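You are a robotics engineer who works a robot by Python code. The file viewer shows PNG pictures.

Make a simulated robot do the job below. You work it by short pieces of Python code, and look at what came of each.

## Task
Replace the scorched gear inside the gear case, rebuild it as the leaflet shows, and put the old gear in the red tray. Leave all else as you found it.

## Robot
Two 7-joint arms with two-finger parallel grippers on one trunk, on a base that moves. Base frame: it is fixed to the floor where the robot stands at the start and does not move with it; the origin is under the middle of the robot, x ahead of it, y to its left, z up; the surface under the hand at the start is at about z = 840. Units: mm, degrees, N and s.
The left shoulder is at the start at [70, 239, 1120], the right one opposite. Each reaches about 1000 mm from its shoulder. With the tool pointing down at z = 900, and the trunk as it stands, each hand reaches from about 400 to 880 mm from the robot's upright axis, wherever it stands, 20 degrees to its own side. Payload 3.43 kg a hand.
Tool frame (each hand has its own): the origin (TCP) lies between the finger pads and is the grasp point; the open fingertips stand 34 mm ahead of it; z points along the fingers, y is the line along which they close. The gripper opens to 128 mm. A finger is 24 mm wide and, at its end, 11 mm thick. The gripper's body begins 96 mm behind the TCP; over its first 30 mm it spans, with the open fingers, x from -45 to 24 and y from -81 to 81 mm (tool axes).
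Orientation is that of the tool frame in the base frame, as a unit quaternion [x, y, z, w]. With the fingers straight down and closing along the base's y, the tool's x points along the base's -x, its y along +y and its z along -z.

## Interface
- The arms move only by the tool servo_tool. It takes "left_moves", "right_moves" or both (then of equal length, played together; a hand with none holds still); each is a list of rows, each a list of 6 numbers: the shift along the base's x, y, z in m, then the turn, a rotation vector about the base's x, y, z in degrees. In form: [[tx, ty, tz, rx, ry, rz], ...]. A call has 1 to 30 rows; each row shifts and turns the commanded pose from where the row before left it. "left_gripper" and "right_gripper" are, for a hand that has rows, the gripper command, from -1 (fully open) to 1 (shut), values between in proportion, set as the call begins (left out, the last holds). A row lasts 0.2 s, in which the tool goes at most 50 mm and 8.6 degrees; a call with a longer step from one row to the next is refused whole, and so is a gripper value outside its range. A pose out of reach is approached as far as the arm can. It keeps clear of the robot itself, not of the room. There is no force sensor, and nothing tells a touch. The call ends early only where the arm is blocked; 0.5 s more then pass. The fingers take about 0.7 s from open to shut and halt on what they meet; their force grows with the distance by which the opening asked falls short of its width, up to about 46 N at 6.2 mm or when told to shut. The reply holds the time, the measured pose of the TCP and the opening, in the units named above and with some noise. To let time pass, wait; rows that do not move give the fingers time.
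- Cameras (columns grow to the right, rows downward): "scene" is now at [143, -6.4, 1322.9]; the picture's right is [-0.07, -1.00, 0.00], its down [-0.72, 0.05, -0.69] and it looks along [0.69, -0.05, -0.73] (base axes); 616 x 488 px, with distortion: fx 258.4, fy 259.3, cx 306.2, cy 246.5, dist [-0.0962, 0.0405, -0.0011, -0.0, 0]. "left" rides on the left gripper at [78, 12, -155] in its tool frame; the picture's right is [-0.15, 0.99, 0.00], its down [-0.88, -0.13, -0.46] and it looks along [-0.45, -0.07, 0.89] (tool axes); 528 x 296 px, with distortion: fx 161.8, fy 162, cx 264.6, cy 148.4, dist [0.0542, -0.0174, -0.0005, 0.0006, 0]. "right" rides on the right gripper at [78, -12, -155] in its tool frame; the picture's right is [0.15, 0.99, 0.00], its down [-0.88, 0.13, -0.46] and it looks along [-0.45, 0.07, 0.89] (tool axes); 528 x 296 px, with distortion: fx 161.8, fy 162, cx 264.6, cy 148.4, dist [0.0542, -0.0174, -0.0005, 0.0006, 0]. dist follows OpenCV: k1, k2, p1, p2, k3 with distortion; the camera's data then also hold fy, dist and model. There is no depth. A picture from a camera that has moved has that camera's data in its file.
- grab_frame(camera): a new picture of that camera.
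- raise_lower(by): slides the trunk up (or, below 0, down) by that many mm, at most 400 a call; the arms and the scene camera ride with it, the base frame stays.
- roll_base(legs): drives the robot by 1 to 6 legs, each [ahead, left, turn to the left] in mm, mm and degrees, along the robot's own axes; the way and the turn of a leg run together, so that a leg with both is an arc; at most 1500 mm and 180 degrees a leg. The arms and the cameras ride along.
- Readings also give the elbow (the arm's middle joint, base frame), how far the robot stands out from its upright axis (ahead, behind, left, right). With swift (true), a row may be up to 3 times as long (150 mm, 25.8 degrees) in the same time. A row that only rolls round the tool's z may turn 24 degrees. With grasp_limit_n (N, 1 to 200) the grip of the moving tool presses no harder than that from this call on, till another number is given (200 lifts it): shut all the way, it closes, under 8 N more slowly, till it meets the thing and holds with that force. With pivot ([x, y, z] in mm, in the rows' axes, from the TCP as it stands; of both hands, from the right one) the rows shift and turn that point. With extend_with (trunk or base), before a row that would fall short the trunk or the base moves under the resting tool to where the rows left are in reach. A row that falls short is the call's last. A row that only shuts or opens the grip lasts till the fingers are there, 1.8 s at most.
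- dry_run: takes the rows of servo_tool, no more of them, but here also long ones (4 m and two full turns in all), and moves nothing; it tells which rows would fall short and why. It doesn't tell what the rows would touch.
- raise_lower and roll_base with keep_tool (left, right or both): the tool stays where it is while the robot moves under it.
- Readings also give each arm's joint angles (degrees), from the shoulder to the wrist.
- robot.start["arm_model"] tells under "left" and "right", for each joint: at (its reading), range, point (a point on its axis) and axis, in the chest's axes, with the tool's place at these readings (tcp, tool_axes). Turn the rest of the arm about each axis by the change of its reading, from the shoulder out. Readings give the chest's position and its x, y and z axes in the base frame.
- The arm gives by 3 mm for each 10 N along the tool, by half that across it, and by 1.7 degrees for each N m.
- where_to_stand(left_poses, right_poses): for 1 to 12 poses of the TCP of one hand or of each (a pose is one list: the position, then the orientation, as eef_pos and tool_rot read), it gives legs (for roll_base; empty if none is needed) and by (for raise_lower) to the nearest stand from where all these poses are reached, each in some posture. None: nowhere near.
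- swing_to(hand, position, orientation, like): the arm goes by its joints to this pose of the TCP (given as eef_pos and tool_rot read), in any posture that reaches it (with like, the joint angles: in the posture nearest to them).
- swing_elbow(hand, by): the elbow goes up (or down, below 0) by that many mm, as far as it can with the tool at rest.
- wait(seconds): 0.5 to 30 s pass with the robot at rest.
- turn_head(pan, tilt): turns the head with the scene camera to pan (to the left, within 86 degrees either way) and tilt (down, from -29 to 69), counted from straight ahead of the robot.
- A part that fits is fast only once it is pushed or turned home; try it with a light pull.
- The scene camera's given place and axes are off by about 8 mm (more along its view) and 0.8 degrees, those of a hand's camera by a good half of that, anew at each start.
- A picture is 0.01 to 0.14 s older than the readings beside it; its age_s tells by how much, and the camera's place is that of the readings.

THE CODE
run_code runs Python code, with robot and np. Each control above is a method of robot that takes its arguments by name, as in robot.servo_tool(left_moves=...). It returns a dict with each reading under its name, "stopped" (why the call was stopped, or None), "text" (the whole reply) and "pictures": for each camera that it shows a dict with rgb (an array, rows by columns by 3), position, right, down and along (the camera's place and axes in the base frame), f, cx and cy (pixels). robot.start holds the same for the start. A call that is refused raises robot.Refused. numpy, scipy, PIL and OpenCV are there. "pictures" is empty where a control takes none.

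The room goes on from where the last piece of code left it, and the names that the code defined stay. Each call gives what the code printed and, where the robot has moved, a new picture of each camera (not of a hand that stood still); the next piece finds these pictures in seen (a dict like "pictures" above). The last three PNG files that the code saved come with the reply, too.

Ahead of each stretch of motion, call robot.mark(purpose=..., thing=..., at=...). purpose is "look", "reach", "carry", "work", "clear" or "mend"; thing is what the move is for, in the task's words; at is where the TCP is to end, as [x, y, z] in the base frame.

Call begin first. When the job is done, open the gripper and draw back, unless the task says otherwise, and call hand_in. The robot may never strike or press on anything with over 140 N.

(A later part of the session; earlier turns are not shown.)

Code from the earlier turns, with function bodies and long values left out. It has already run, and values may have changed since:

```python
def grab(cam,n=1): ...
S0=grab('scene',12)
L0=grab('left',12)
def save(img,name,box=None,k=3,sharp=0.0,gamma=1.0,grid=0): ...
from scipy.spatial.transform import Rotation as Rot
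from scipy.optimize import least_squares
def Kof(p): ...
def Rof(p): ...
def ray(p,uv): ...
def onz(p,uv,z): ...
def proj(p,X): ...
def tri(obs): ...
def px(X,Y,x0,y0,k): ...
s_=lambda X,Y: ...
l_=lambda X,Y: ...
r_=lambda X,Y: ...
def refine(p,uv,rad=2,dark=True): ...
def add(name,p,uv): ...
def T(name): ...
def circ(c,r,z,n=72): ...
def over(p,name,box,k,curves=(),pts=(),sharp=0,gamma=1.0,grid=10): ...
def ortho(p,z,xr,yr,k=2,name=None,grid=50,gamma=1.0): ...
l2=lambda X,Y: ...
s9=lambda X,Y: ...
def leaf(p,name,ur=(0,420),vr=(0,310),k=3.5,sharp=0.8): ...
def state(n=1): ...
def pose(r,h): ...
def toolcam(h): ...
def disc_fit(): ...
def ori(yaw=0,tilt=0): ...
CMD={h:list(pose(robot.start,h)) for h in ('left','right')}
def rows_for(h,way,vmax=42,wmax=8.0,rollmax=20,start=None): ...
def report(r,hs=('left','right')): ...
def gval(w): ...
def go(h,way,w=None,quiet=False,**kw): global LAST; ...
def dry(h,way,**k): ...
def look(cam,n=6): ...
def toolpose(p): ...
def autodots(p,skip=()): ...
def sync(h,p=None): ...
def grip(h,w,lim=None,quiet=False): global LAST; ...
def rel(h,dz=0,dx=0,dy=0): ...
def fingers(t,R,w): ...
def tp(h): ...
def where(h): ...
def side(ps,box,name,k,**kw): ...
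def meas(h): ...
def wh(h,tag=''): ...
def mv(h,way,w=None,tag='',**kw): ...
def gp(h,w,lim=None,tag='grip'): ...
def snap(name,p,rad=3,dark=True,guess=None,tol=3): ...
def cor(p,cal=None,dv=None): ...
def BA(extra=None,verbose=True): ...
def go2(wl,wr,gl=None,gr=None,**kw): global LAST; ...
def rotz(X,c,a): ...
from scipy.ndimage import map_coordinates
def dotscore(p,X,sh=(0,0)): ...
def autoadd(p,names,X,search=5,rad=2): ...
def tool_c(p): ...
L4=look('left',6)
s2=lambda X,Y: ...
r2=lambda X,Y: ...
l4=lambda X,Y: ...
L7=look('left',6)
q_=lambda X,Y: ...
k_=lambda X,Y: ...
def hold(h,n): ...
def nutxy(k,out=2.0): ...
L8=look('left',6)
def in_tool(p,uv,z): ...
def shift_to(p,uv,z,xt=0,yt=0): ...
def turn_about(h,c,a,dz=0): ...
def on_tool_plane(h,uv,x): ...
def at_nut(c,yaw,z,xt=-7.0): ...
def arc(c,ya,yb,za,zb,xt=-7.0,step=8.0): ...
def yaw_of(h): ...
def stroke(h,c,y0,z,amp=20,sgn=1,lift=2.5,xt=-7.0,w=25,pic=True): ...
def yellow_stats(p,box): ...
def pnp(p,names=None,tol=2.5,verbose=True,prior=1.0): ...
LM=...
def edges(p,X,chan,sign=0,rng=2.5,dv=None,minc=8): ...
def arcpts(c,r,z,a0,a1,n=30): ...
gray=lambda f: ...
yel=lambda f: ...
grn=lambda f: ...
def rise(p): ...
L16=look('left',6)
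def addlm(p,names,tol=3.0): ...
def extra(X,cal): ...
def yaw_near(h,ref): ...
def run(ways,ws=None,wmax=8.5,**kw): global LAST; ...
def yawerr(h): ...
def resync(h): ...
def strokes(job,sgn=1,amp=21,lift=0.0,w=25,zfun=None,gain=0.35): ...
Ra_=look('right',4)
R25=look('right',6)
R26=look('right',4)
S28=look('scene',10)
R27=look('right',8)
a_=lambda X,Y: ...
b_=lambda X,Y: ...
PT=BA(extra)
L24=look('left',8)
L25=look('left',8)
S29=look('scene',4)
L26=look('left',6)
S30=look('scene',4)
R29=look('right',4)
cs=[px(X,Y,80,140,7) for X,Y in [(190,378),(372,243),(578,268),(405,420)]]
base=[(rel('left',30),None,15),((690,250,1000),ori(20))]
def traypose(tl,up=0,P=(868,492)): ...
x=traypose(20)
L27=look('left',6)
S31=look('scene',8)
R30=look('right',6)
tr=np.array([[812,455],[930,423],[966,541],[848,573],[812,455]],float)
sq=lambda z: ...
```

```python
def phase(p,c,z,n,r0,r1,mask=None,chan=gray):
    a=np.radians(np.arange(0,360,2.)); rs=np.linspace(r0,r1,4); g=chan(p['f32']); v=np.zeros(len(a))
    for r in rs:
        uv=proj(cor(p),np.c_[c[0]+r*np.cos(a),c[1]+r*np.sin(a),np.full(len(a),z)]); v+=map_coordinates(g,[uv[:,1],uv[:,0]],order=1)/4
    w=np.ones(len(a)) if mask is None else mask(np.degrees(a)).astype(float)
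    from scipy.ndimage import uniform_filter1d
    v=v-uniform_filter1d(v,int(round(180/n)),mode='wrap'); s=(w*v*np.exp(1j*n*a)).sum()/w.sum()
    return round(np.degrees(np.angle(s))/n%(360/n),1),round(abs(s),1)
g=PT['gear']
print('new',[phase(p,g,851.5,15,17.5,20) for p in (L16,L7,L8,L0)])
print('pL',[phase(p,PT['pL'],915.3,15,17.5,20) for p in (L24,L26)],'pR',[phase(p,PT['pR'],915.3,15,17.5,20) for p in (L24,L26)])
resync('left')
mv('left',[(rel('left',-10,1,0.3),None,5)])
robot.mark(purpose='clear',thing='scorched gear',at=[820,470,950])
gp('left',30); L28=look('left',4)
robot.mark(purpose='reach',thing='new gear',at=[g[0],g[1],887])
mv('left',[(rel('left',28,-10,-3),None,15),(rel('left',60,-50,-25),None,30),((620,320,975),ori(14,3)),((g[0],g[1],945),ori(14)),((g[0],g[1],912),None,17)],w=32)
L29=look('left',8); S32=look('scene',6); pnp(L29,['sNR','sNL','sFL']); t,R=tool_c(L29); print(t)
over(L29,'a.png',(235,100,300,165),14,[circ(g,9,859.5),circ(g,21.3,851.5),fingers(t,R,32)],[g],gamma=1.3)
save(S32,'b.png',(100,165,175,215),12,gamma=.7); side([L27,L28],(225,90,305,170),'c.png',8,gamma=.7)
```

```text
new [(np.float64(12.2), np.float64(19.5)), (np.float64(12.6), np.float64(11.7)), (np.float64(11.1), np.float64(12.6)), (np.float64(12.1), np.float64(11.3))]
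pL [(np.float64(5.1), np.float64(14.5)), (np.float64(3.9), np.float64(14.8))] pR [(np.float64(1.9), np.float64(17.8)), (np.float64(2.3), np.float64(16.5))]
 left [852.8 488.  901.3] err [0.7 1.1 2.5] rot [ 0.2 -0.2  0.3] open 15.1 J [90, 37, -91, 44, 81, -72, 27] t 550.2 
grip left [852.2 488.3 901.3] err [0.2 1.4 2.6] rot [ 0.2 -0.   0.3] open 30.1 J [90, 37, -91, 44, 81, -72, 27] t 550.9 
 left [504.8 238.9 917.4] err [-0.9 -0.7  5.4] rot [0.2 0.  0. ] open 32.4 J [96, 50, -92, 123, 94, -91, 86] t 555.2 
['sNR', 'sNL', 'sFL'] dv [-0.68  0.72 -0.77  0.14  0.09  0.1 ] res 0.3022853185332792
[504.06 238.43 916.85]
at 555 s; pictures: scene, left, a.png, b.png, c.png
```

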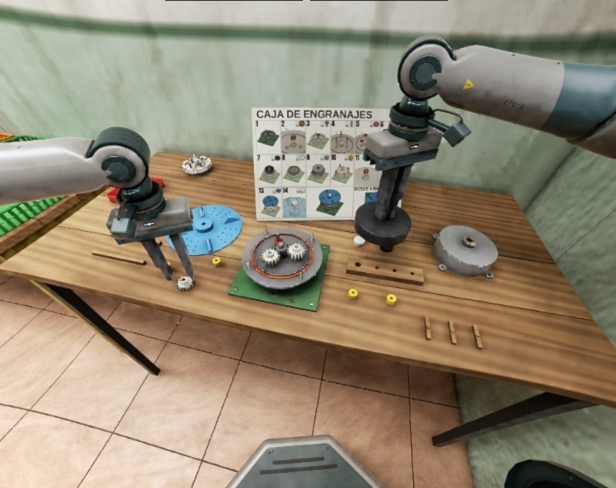

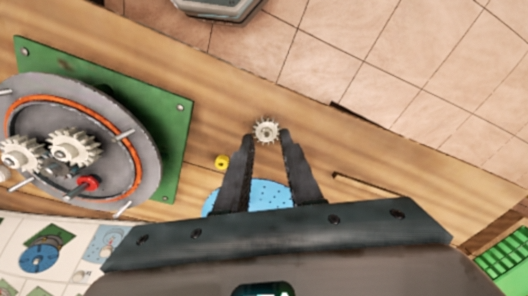

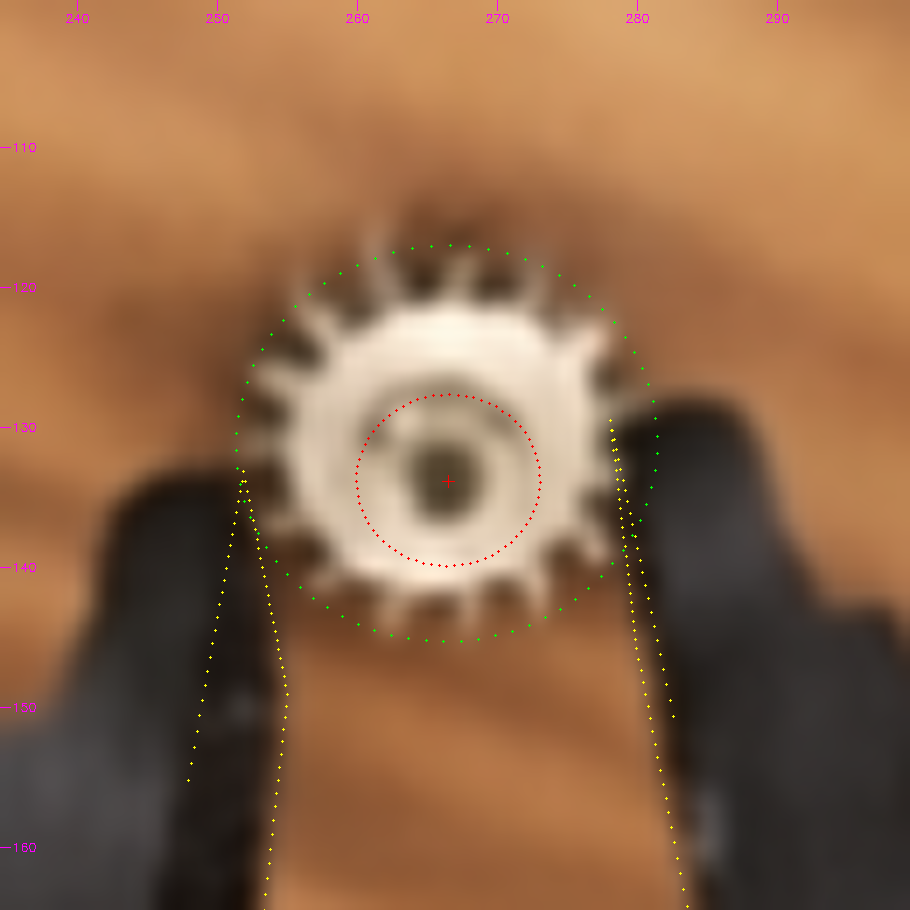

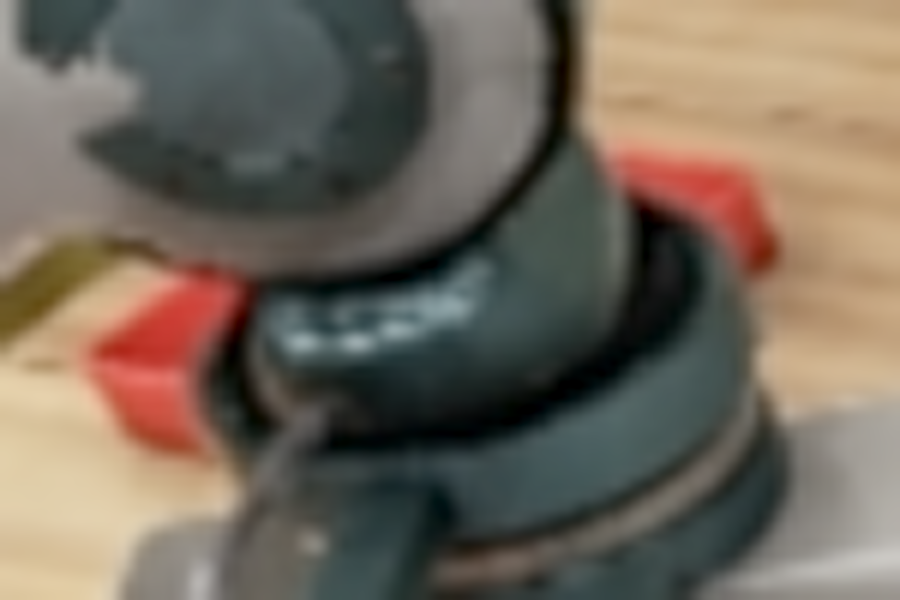

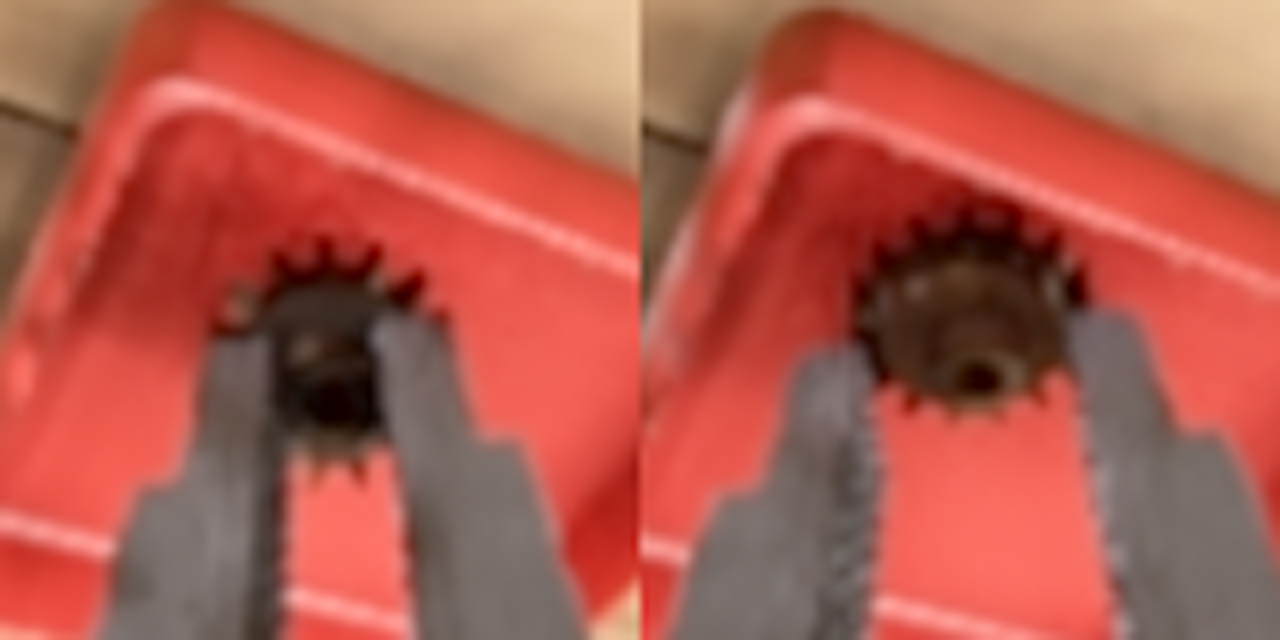

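```python
d=shift_to(L29,(266.2,134.0),859.5,0,0); CMD['left'][0]=(t+meas('left'))/2; tgt=CMD['left'][0][:2]+d
mv('left',[((tgt[0],tgt[1],897),ori(24),10),((tgt[0],tgt[1],887.5),None,5)])
La_=look('left',6)
gp('left',0); L30=look('left',8); pnp(L30,['sNR','sNL','sFL']); t,R=tool_c(L30); print(t)
side([La_,L30],(238,108,296,162),'a.png',13,gamma=1.2)
```

```text
in tool [-2.02 -0.07 57.35] shift [1.97 0.42]
 left [509.3 239.5 887.2] err [ 2.9  0.4 -0.3] rot [ 0.2  0.  -0.2] open 32.4 J [93, 50, -93, 122, 91, -88, 96] t 556.6 
grip left [510.7 240.1 887.8] err [4.3 1.  0.3] rot [ 0.2 -0.1 -0.2] open 15.6 J [93, 50, -93, 122, 91, -88, 96] t 557.2 
['sFL'] dv [-1.4  -0.45 -1.    0.15  0.    0.11] res 0.28793487391592976
[509.8  240.14 887.32]
at 557 s; pictures: scene, left, a.png
```

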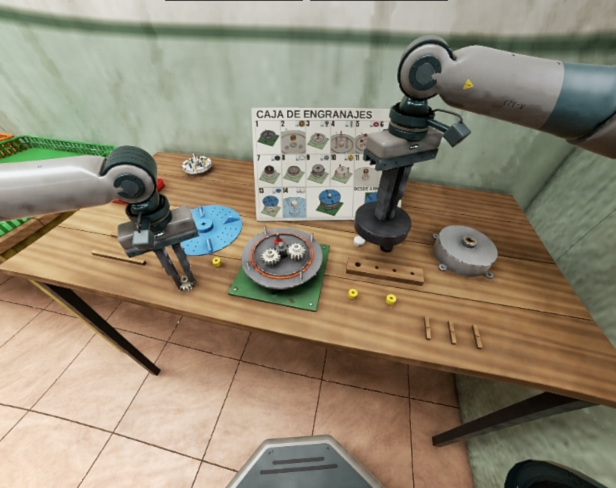

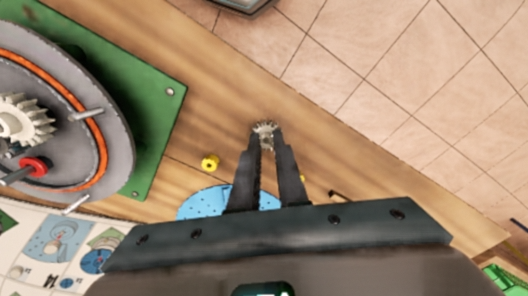

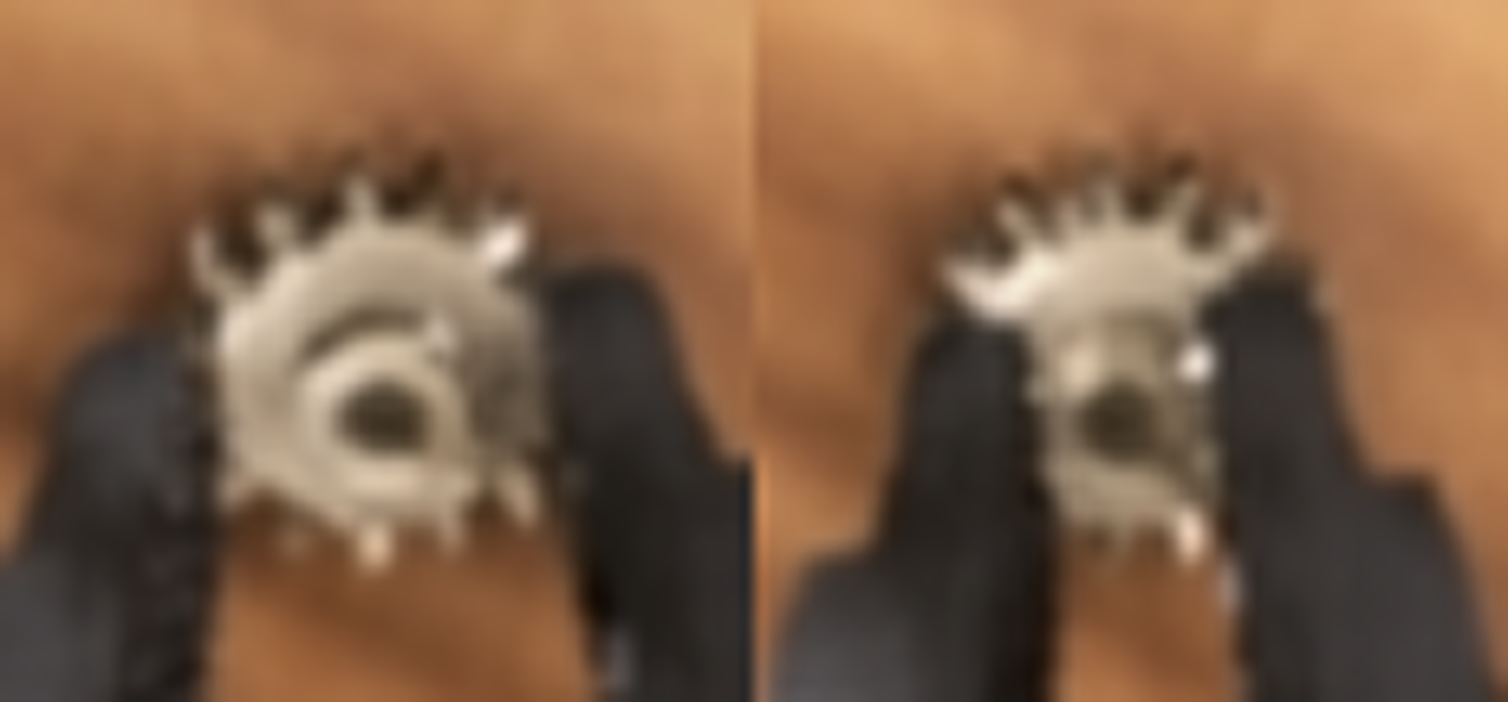

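```python
resync('left')
robot.mark(purpose='carry',thing='new gear',at=[578,24,951])
mv('left',[(rel('left',25),None,13),((530,190,985),ori(20)),((570,60,1003),ori(14)),((578.2,24,1000),None),((578.2,24,979),None,11)])
L31=look('left',8); S33=look('scene',6); R31=look('right',6)
LM.update(pL=(False,2),pR=(False,2),sun=(False,3))
def cen(p,uv,rad):
    """centre of a round pin top with a dark ring, by radial symmetry"""
    g=p['f32'].mean(2); a=np.linspace(0,2*np.pi,24,endpoint=False); rs=np.linspace(0.5,rad,8)
    def f(c):
        v=map_coordinates(g,[c[1]+np.outer(rs,np.sin(a)),c[0]+np.outer(rs,np.cos(a))],order=3); return (v-np.roll(v,12,1)).ravel()
    return least_squares(f,np.array(uv,float),diff_step=1e-4).x
def case_pose(p,verbose=True):
    X=[];U=[]
    p['dv']=np.zeros(6); pnp(p,['sNR','sNL','h0','h1','h2'],verbose=False)
    for n in ('pL','pR','sun'):
        uv=proj(cor(p),PT[n])[0]; u=cen(p,uv,4.5)
        if np.linalg.norm(u-uv)<2.5: X.append(PT[n]); U.append(u)
    for n in ('sNR','sNL','h0','h1','h2'):
        uv=proj(cor(p),PT[n])[0]; dark,rad=LM[n]
        if not(7<uv[0]<520 and 7<uv[1]<190): continue
        u=refine(p,refine(p,uv,rad,dark),rad,dark)
        if np.linalg.norm(u-uv)<1.5: X.append(PT[n]); U.append(u)
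    sg=np.array([1,1,.7,.1,.1,.1])
    o=least_squares(lambda d:np.r_[((proj(cor(p,dv=d),X)-U)/0.2).ravel(),d/sg],np.zeros(6),loss='soft_l1',f_scale=2); p['dv']=o.x
    t,R=tool_c(p)
    if verbose: print(len(X),'tool',t,'dv',o.x,'res',(o.fun[:-6]*.2).round(1))
    return t,R
for p in (L24,L25,L26,L31): case_pose(p)
for p,z in ((L24,924),(L25,924)):
    u=cen(p,proj(cor(p),[576.5,24,z])[0],3.5); print('pin',u,onz(cor(p),u,z))
t,R=tool_c(L31); u=cen(L31,(265.8,140.2),4); hub=onz(cor(L31),u,t[2]-28.1); print('new gear hole',u,hub)
m=lambda a:(np.abs((a-194+180)%360-180)<45)
print('phase new',phase(L31,hub,t[2]-36.1,15,17.5,20,m),'old',phase(L26,onz(cor(L26),(266.2,140.3),tool_c(L26)[0][2]-29.3),tool_c(L26)[0][2]-37.3,15,17.5,20,m,lambda f:f[...,0]-f[...,2]),
 'pL',phase(L31,PT['pL'],915.3,15,17.5,20),'pR',phase(L31,PT['pR'],915.3,15,17.5,20),'sun',phase(L31,PT['sun'],915.3,12,14,16.5),phase(L24,PT['sun'],915.3,12,14,16.5))
side([L26,L31],(225,80,310,160),'a.png',9,gamma=1.0); side([S30,S33],(255,205,312,272),'b.png',12,gamma=.8); side([R29,R31],(330,145,405,215),'c.png',10,gamma=.8)
```

```text
left [577.3  24.8 976.3] err [-0.9  0.8 -2.7] rot [ 0.3 -0.2  0.1] open 15.6 J [100, 19, -89, 99, 99, -93, 94] t 560.7 
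8 tool [573.86  22.61 977.77] dv [-1.28  0.32  0.39 -0.06  0.09 -0.02] res [ 0.1 -0.  -0.  -0.1 -0.2 -0.7 -0.1  0.   0.5  0.4  0.1  0.2 -0.1 -0.1 -0.   0.1]
7 tool [577.71  24.28 952.53] dv [-1.8   0.63 -0.55 -0.04  0.06  0.1 ] res [-0.1  0.1 -0.2 -0.2  0.1 -0.4  0.2  0.3  0.2  0.8 -0.  -0.2 -0.1 -0. ]
7 tool [577.21  23.82 964.33] dv [-1.52  0.03 -1.03 -0.05  0.05 -0.05] res [-0.1  0.   0.1 -0.3 -0.2 -0.5  0.1  0.3  0.3  0.4 -0.  -0.1 -0.1  0.1]
8 tool [575.79  24.2  976.39] dv [-1.38 -0.31 -1.13 -0.03  0.03 -0.03] res [-0.1 -0.   0.3 -0.2 -0.3 -0.6 -0.3  0.   0.2  0.5  0.4  0.3  0.   0.  -0.1 -0.1]
pin [266.76 135.3 ] [576.07  23.99 924.  ]
pin [266.2  139.92] [575.59  24.12 924.  ]
new gear hole [266.2  139.99] [573.67  23.99 948.29]
phase new (np.float64(22.6), np.float64(16.5)) old (np.float64(18.1), np.float64(2.0)) pL (np.float64(3.6), np.float64(15.3)) pR (np.float64(1.8), np.float64(12.5)) sun (np.float64(2.9), np.float64(4.6)) (np.float64(1.4), np.float64(6.2))
at 561 s; pictures: scene, left, a.png, b.png, c.png
```

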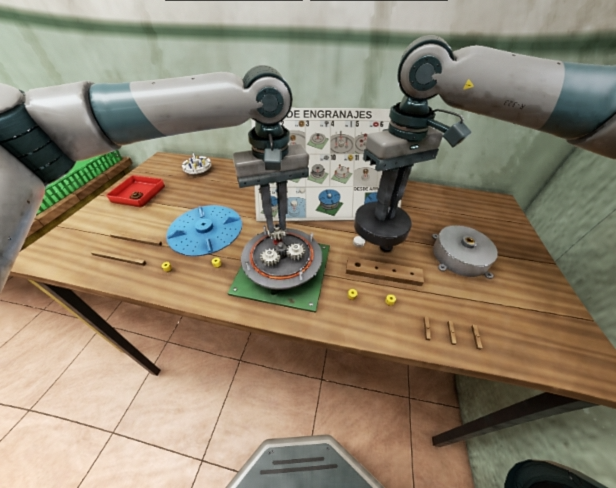

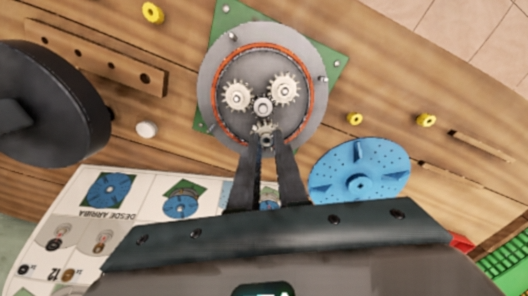

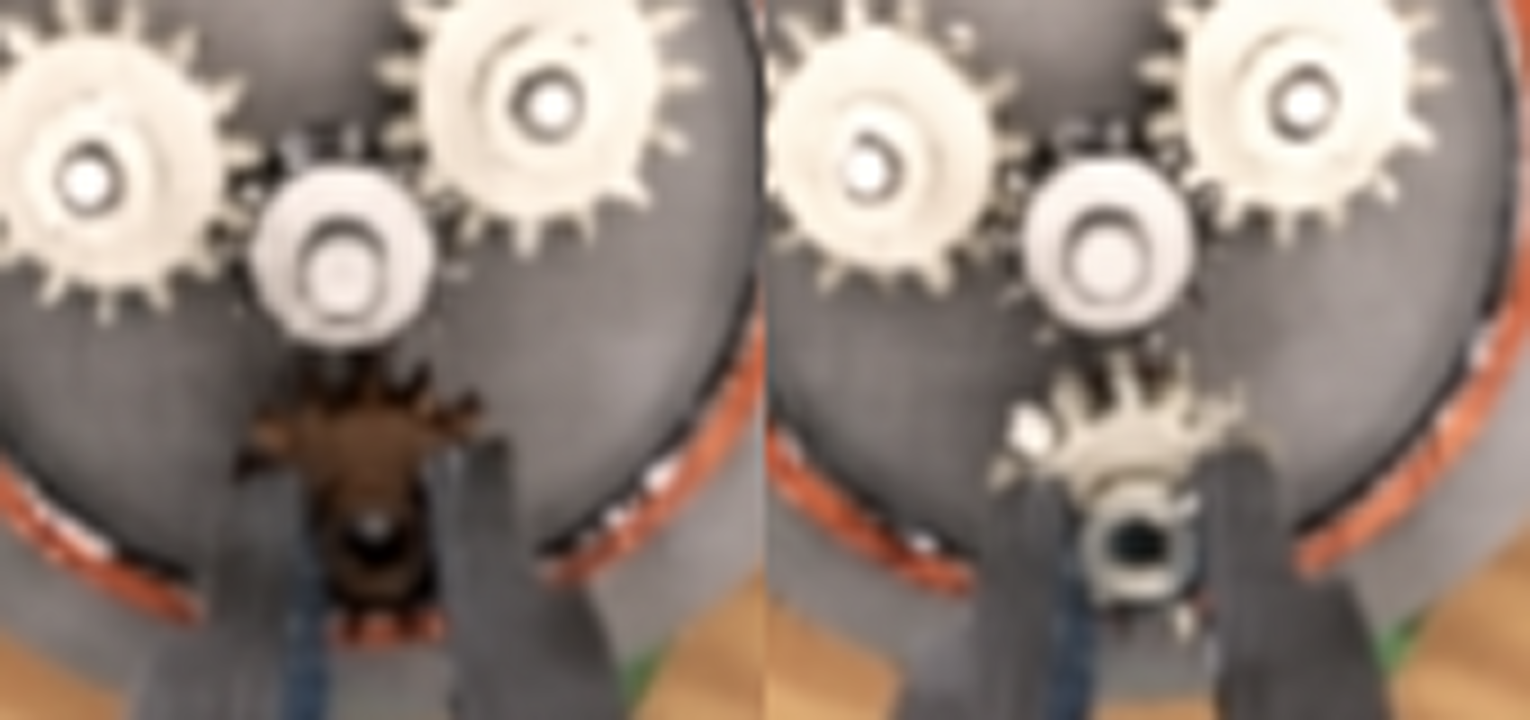

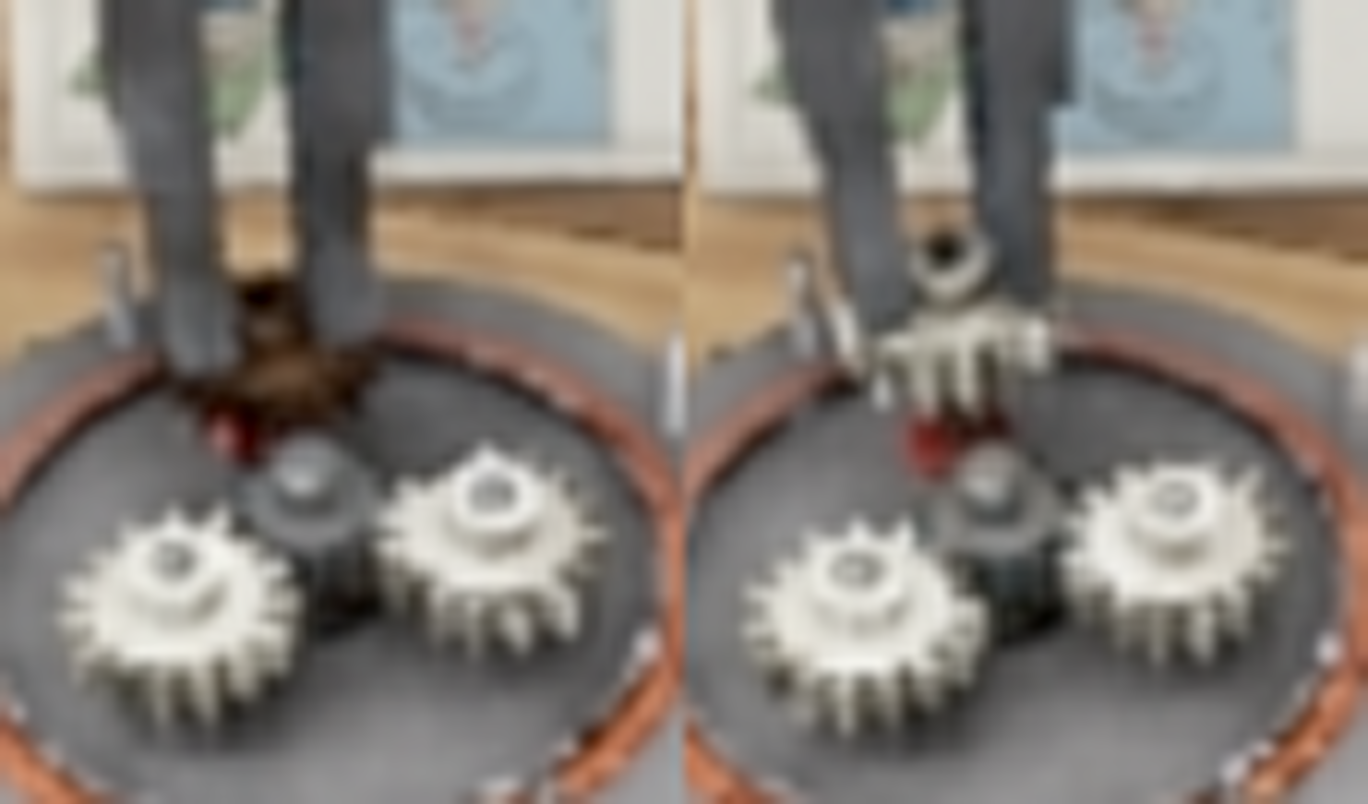

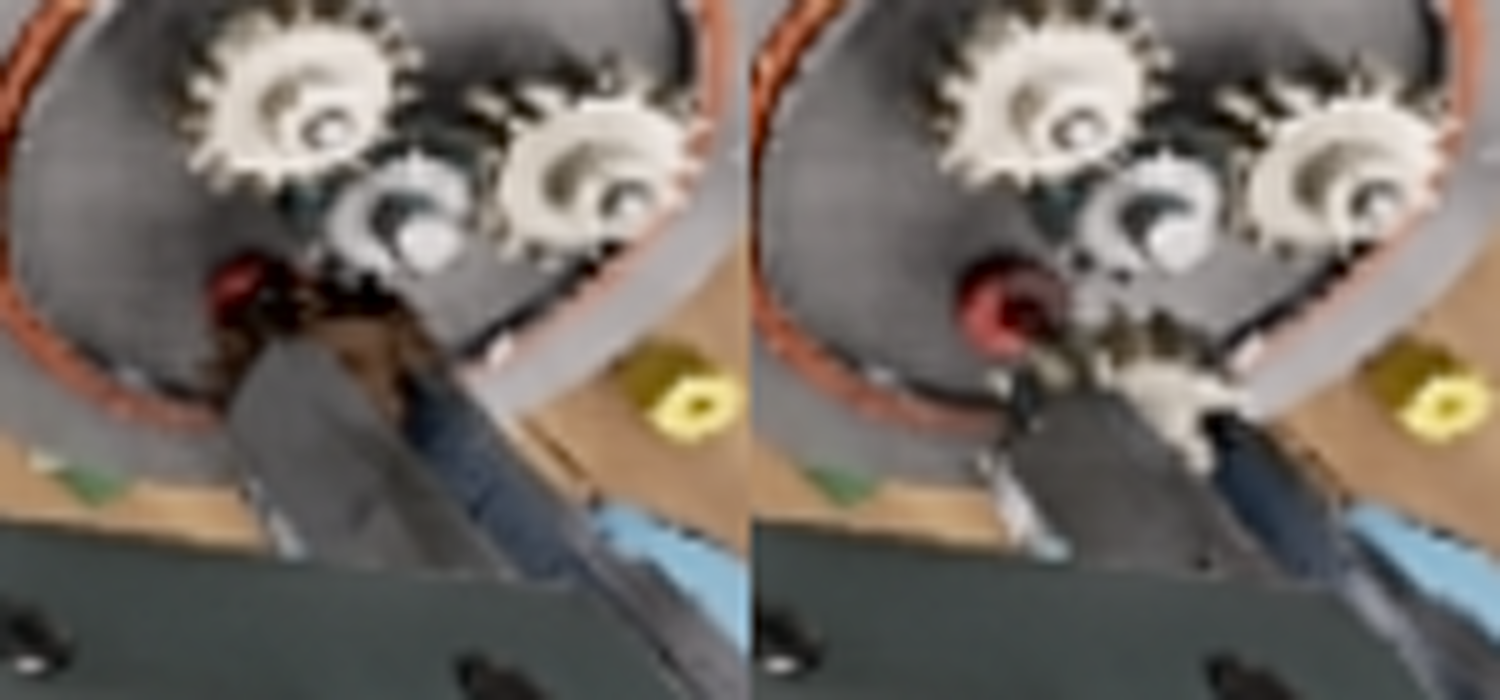

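```python
PIN=np.array([575.7,24.1])
def gear_state():
    p=look('left',8); t,R=case_pose(p,False); u=cen(p,(266.2,140.0),4); hub=onz(cor(p),(266.2,140.0),t[2]-28.1)
    print('tool',t,'hole px',u,'hub',hub,'off',PIN-hub[:2],'phase',phase(p,hub,t[2]-36.1,15,17.5,20,m),'pL',phase(p,PT['pL'],915.3,15,17.5,20),'pR',phase(p,PT['pR'],915.3,15,17.5,20)); return p,t,hub
mv('left',[(rel('left',-2.5,2.0,0.15),ori(17))])
L32,t,hub=gear_state()
```

```text
left [577.5  25.2 973.4] err [-2.7  1.  -3.1] rot [ 0.2 -0.1 -0.1] open 15.6 J [100, 19, -89, 99, 99, -93, 96] t 561.4 
tool [577.21  24.94 974.08] hole px [266.48 140.11] hub [575.09  24.63 945.98] off [ 0.61 -0.53] phase (np.float64(1.9), np.float64(13.8)) pL (np.float64(3.2), np.float64(15.5)) pR (np.float64(2.3), np.float64(15.8))
at 561 s; pictures: scene
```

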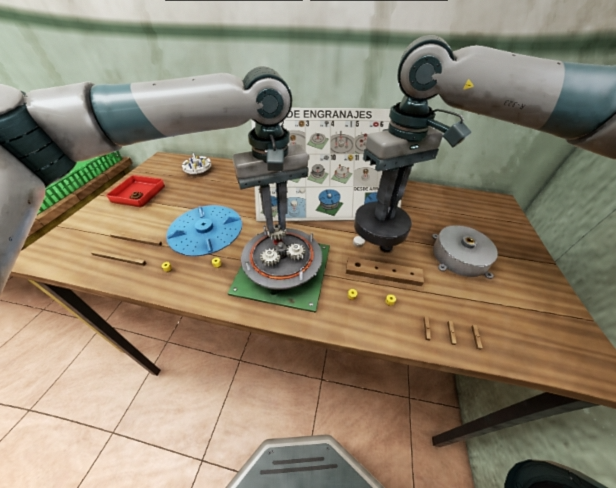

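```python
mv('left',[(rel('left',-2,0.5,-0.6),None),(rel('left',-10,0.5,-0.6),None,2.7)])
L33,t,hub=gear_state()
side([L26,L33],(225,80,310,160),'a.png',9,gamma=1.0)
```

```text
left [578.3  24.3 965.1] err [-2.4  0.8 -1.4] rot [ 0.5 -0.2 -0.1] open 15.6 J [99, 19, -90, 99, 98, -92, 97] t 562.5 
tool [577.29  23.9  965.25] hole px [266.24 140.06] hub [575.29  23.72 937.15] off [0.41 0.38] phase (np.float64(2.5), np.float64(12.9)) pL (np.float64(4.1), np.float64(14.1)) pR (np.float64(1.3), np.float64(18.0))
at 562 s; pictures: scene, left, a.png
```

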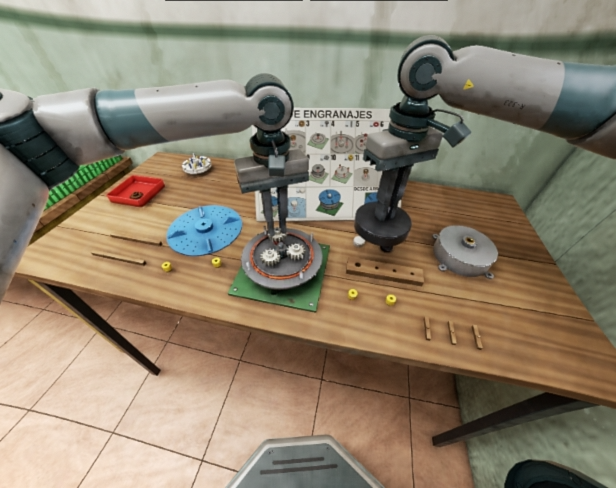

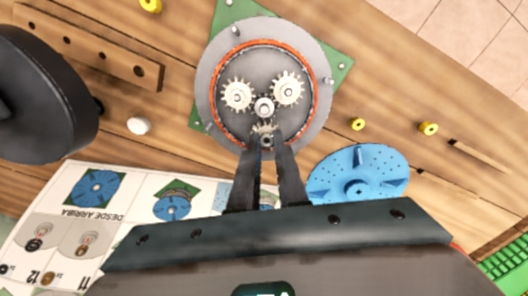

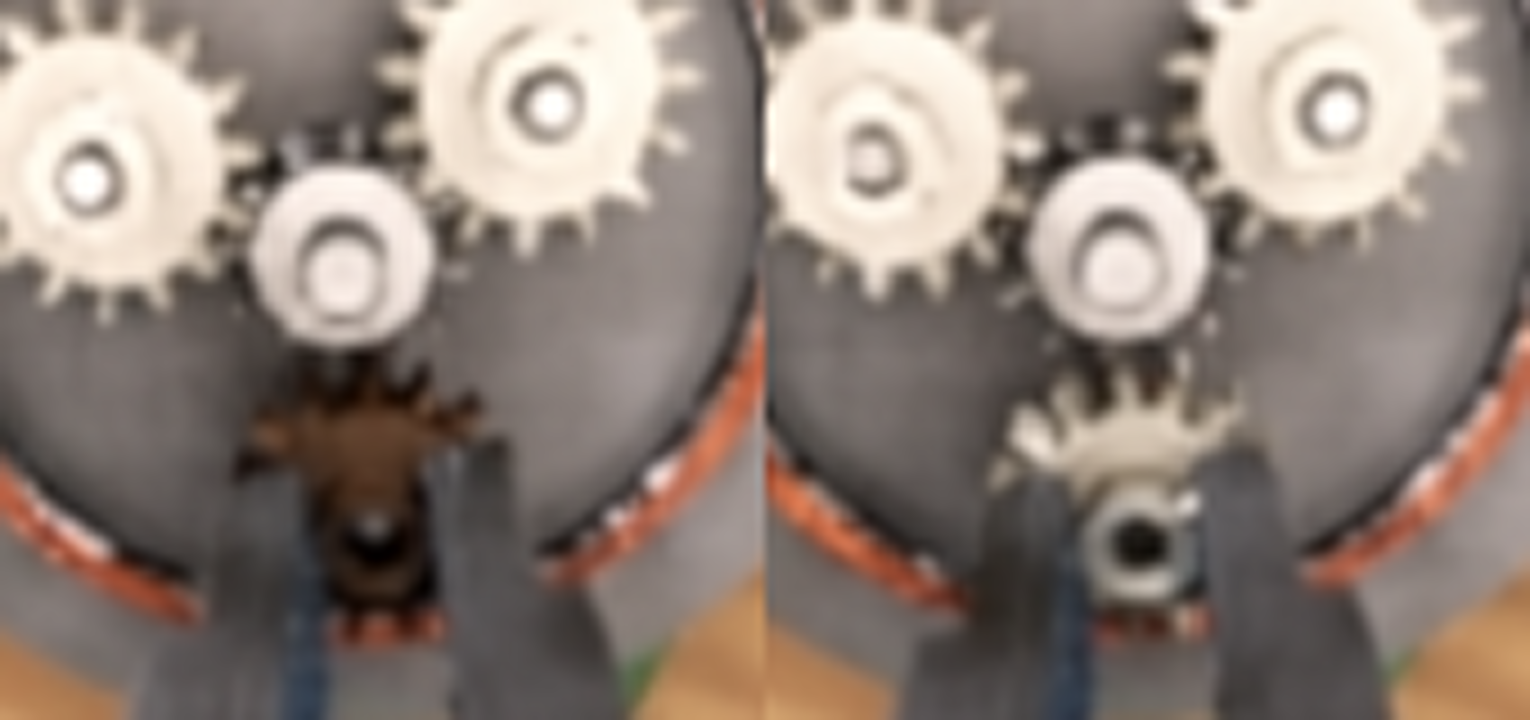

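```python
mv('left',[(rel('left',-16),None,2.7)])
L34,t,hub=gear_state(); S34=look('scene',6)
side([L25,L34],(225,80,310,160),'a.png',9,gamma=1.0); side([S29,S34],(255,215,312,272),'b.png',12,gamma=.8)
```

```text
left [578.1  24.7 951.8] err [-2.6  1.2  1.3] rot [ 0.1 -0.2 -0.3] open 15.6 J [98, 19, -91, 99, 97, -91, 97] t 563.8 
tool [577.53  24.63 951.45] hole px [266.05 140.62] hub [575.53  24.35 923.35] off [ 0.17 -0.25] phase (np.float64(4.0), np.float64(10.0)) pL (np.float64(2.9), np.float64(15.4)) pR (np.float64(1.8), np.float64(19.5))
at 564 s; pictures: scene, left, a.png, b.png
```

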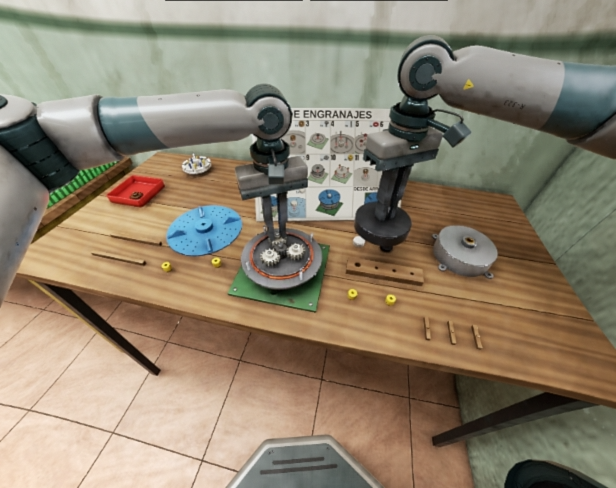

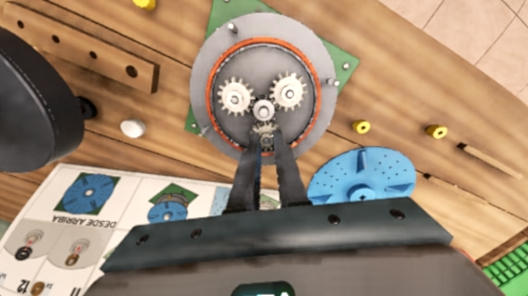

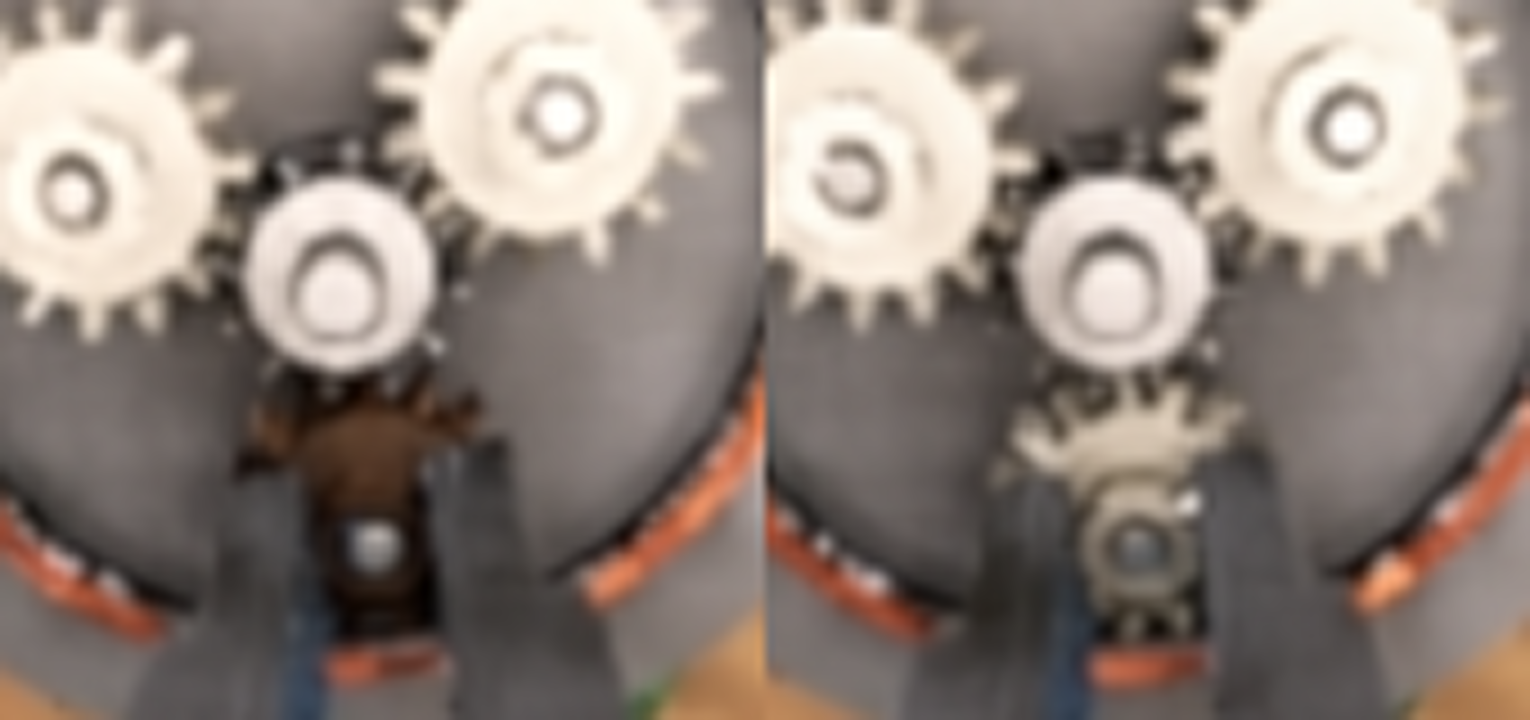

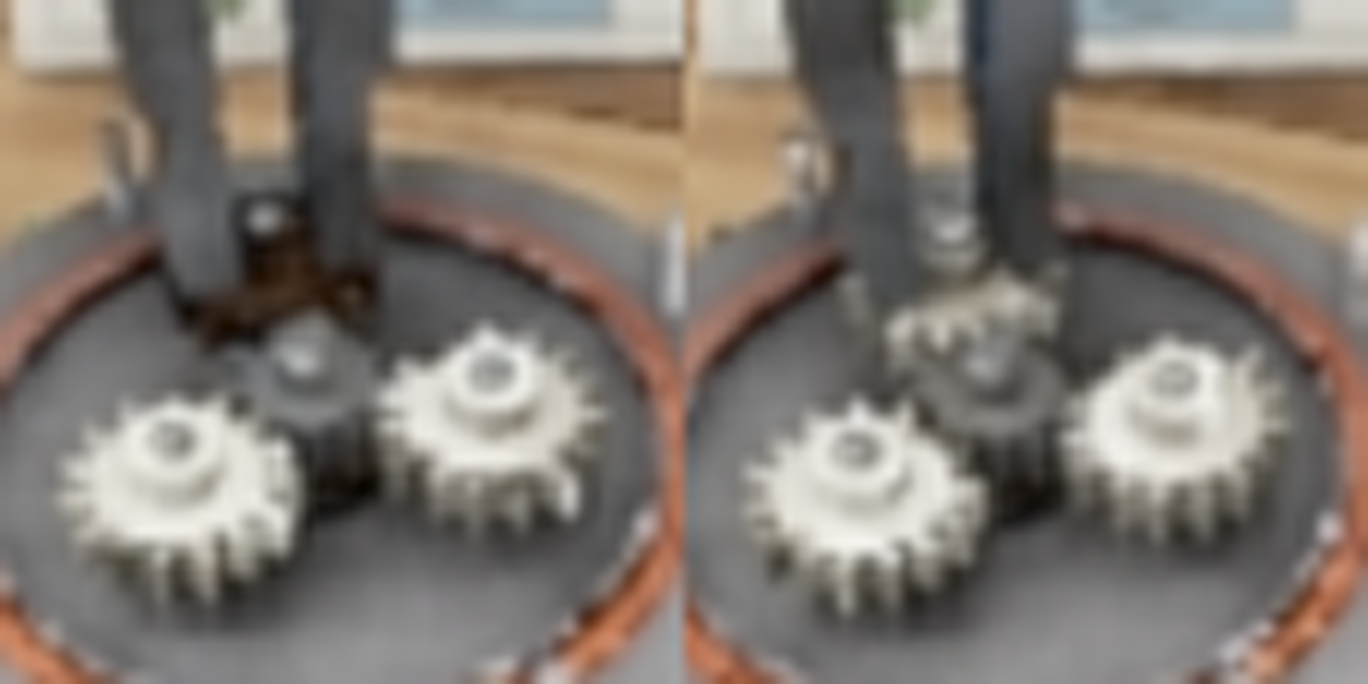

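```python
robot.mark(purpose='clear',thing='new gear',at=[560,215,990])
gp('left',32); resync('left')
mv('left',[(rel('left',25),None,13),((575,90,1000),ori(5)),((560,215,985),ori(-41))])
S35=look('scene',8); R32=look('right',8)
side([S28,S35],(255,215,312,272),'a.png',12,gamma=.8); side([R27,R32],(330,135,405,200),'b.png',10,gamma=.8)
for p in (Ra_,R25,R26): pass
for p in (R25,R26):
    pnp(p,['sNR','sNL','sFR','h0','h1']); print(tool_c(p)[0])
```

```text
grip left [577.2  24.5 951.5] err [-3.5  1.   1. ] rot [ 0.4 -0.4 -0.1] open 31.8 J [98, 19, -91, 99, 97, -91, 97] t 564.4 
 left [560.6 212.8 984.1] err [ 0.6 -2.2 -0.9] rot [-0.1 -0.3 -0.1] open 32.7 J [98, 43, -85, 110, 99, -98, 27] t 567.6 
['sNR', 'sNL', 'sFR', 'h0', 'h1'] dv [ 0.36 -0.42 -0.1   0.    0.02 -0.08] res 0.9329090999853804
[542.83  14.45 969.83]
['sNR', 'sNL', 'sFR', 'h0', 'h1'] dv [ 0.47 -0.54  0.18 -0.02 -0.08  0.01] res 0.8500177092950025
[543.49  14.51 986.86]
at 568 s; pictures: scene, left, a.png, b.png
```

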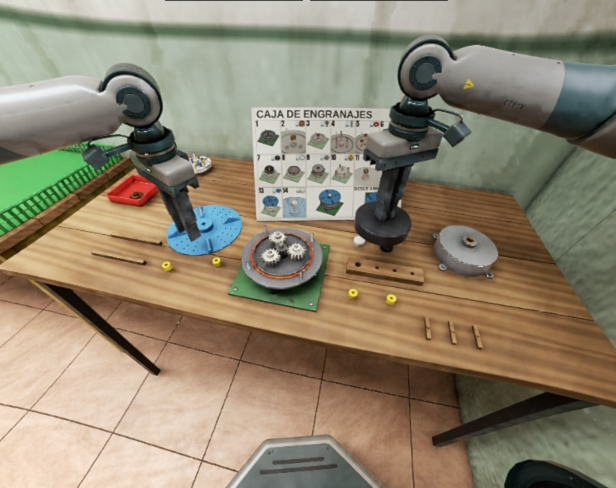

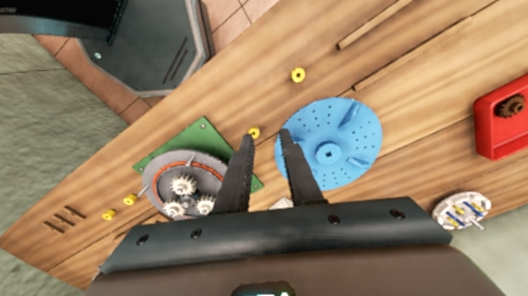

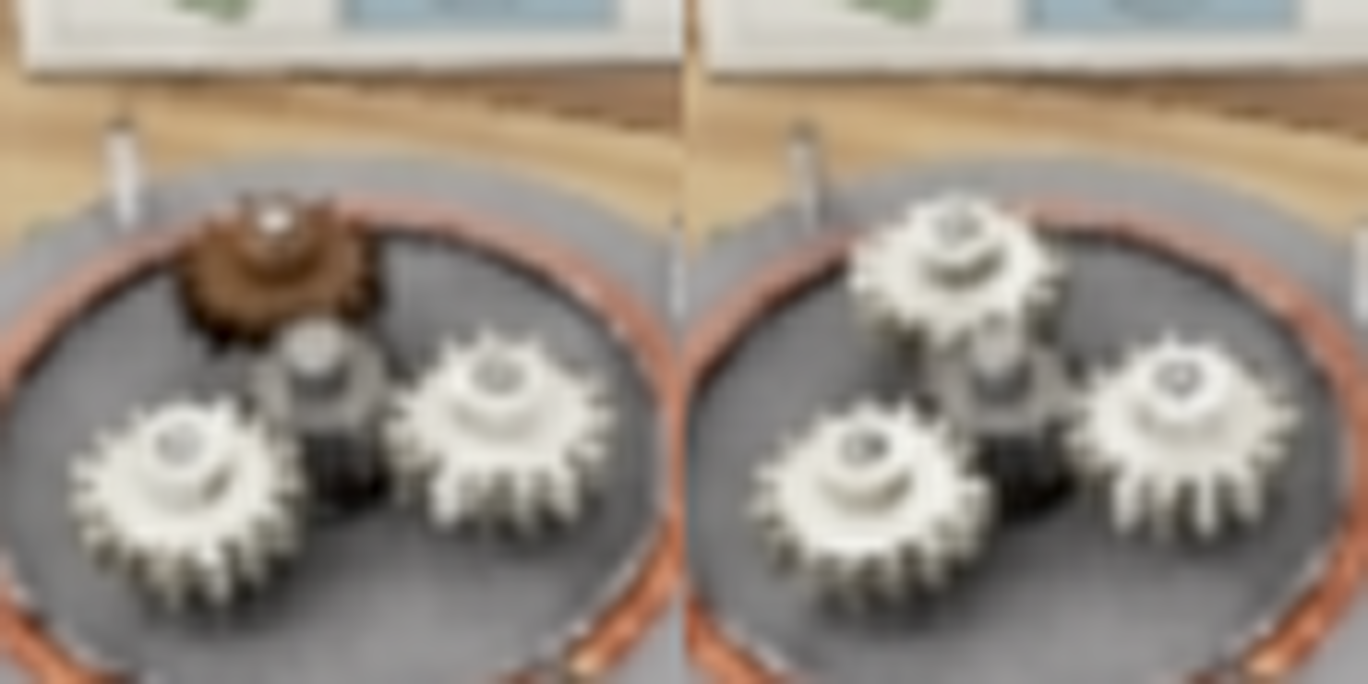

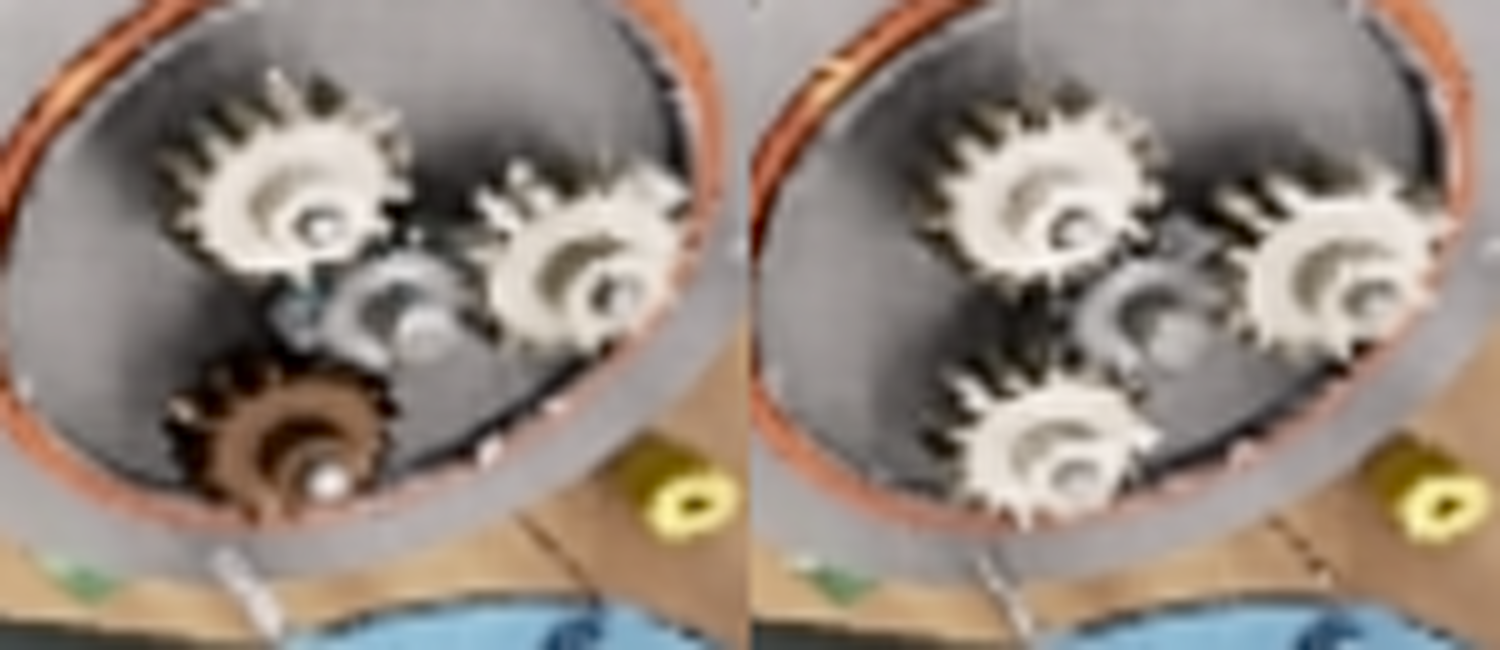

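```python
RL=['sNR','sNL','sFR','h0','h1']
def rpose(n=6,names=RL):
    p=look('right',n); pnp(p,names,verbose=False); t,R=tool_c(p); e=Rot.from_matrix(R@ori(20).T).as_rotvec(degrees=True); print('visual',t,'rot',e); return p,t
resync('right')
robot.mark(purpose='carry',thing='black drum of the gear case',at=[543,14.5,969.7])
mv('right',[((548,-60,1022),None),((543.2,13,1018),None),((543.2,14.3,988),None,10)])
R33,t=rpose()
print(Rot.from_matrix(tool_c(R25)[1]@ori(20).T).as_rotvec(degrees=True),Rot.from_matrix(tool_c(R26)[1]@ori(20).T).as_rotvec(degrees=True))
side([R26,R33],(195,45,335,180),'a.png',5.5,gamma=.6)
```

```text
right [542.5  17.3 988.9] err [-0.7  3.   0.9] rot [-0.2  0.1 -0.1] open 13.2 J [102, 15, -89, 101, -78, 92, -114] t 569.9 
visual [542.5   16.9  989.59] rot [-0.22  0.11 -0.03]
[-0.23 -0.15  0.04] [-0.24  0.06  0.03]
at 570 s; pictures: scene, right, a.png
```

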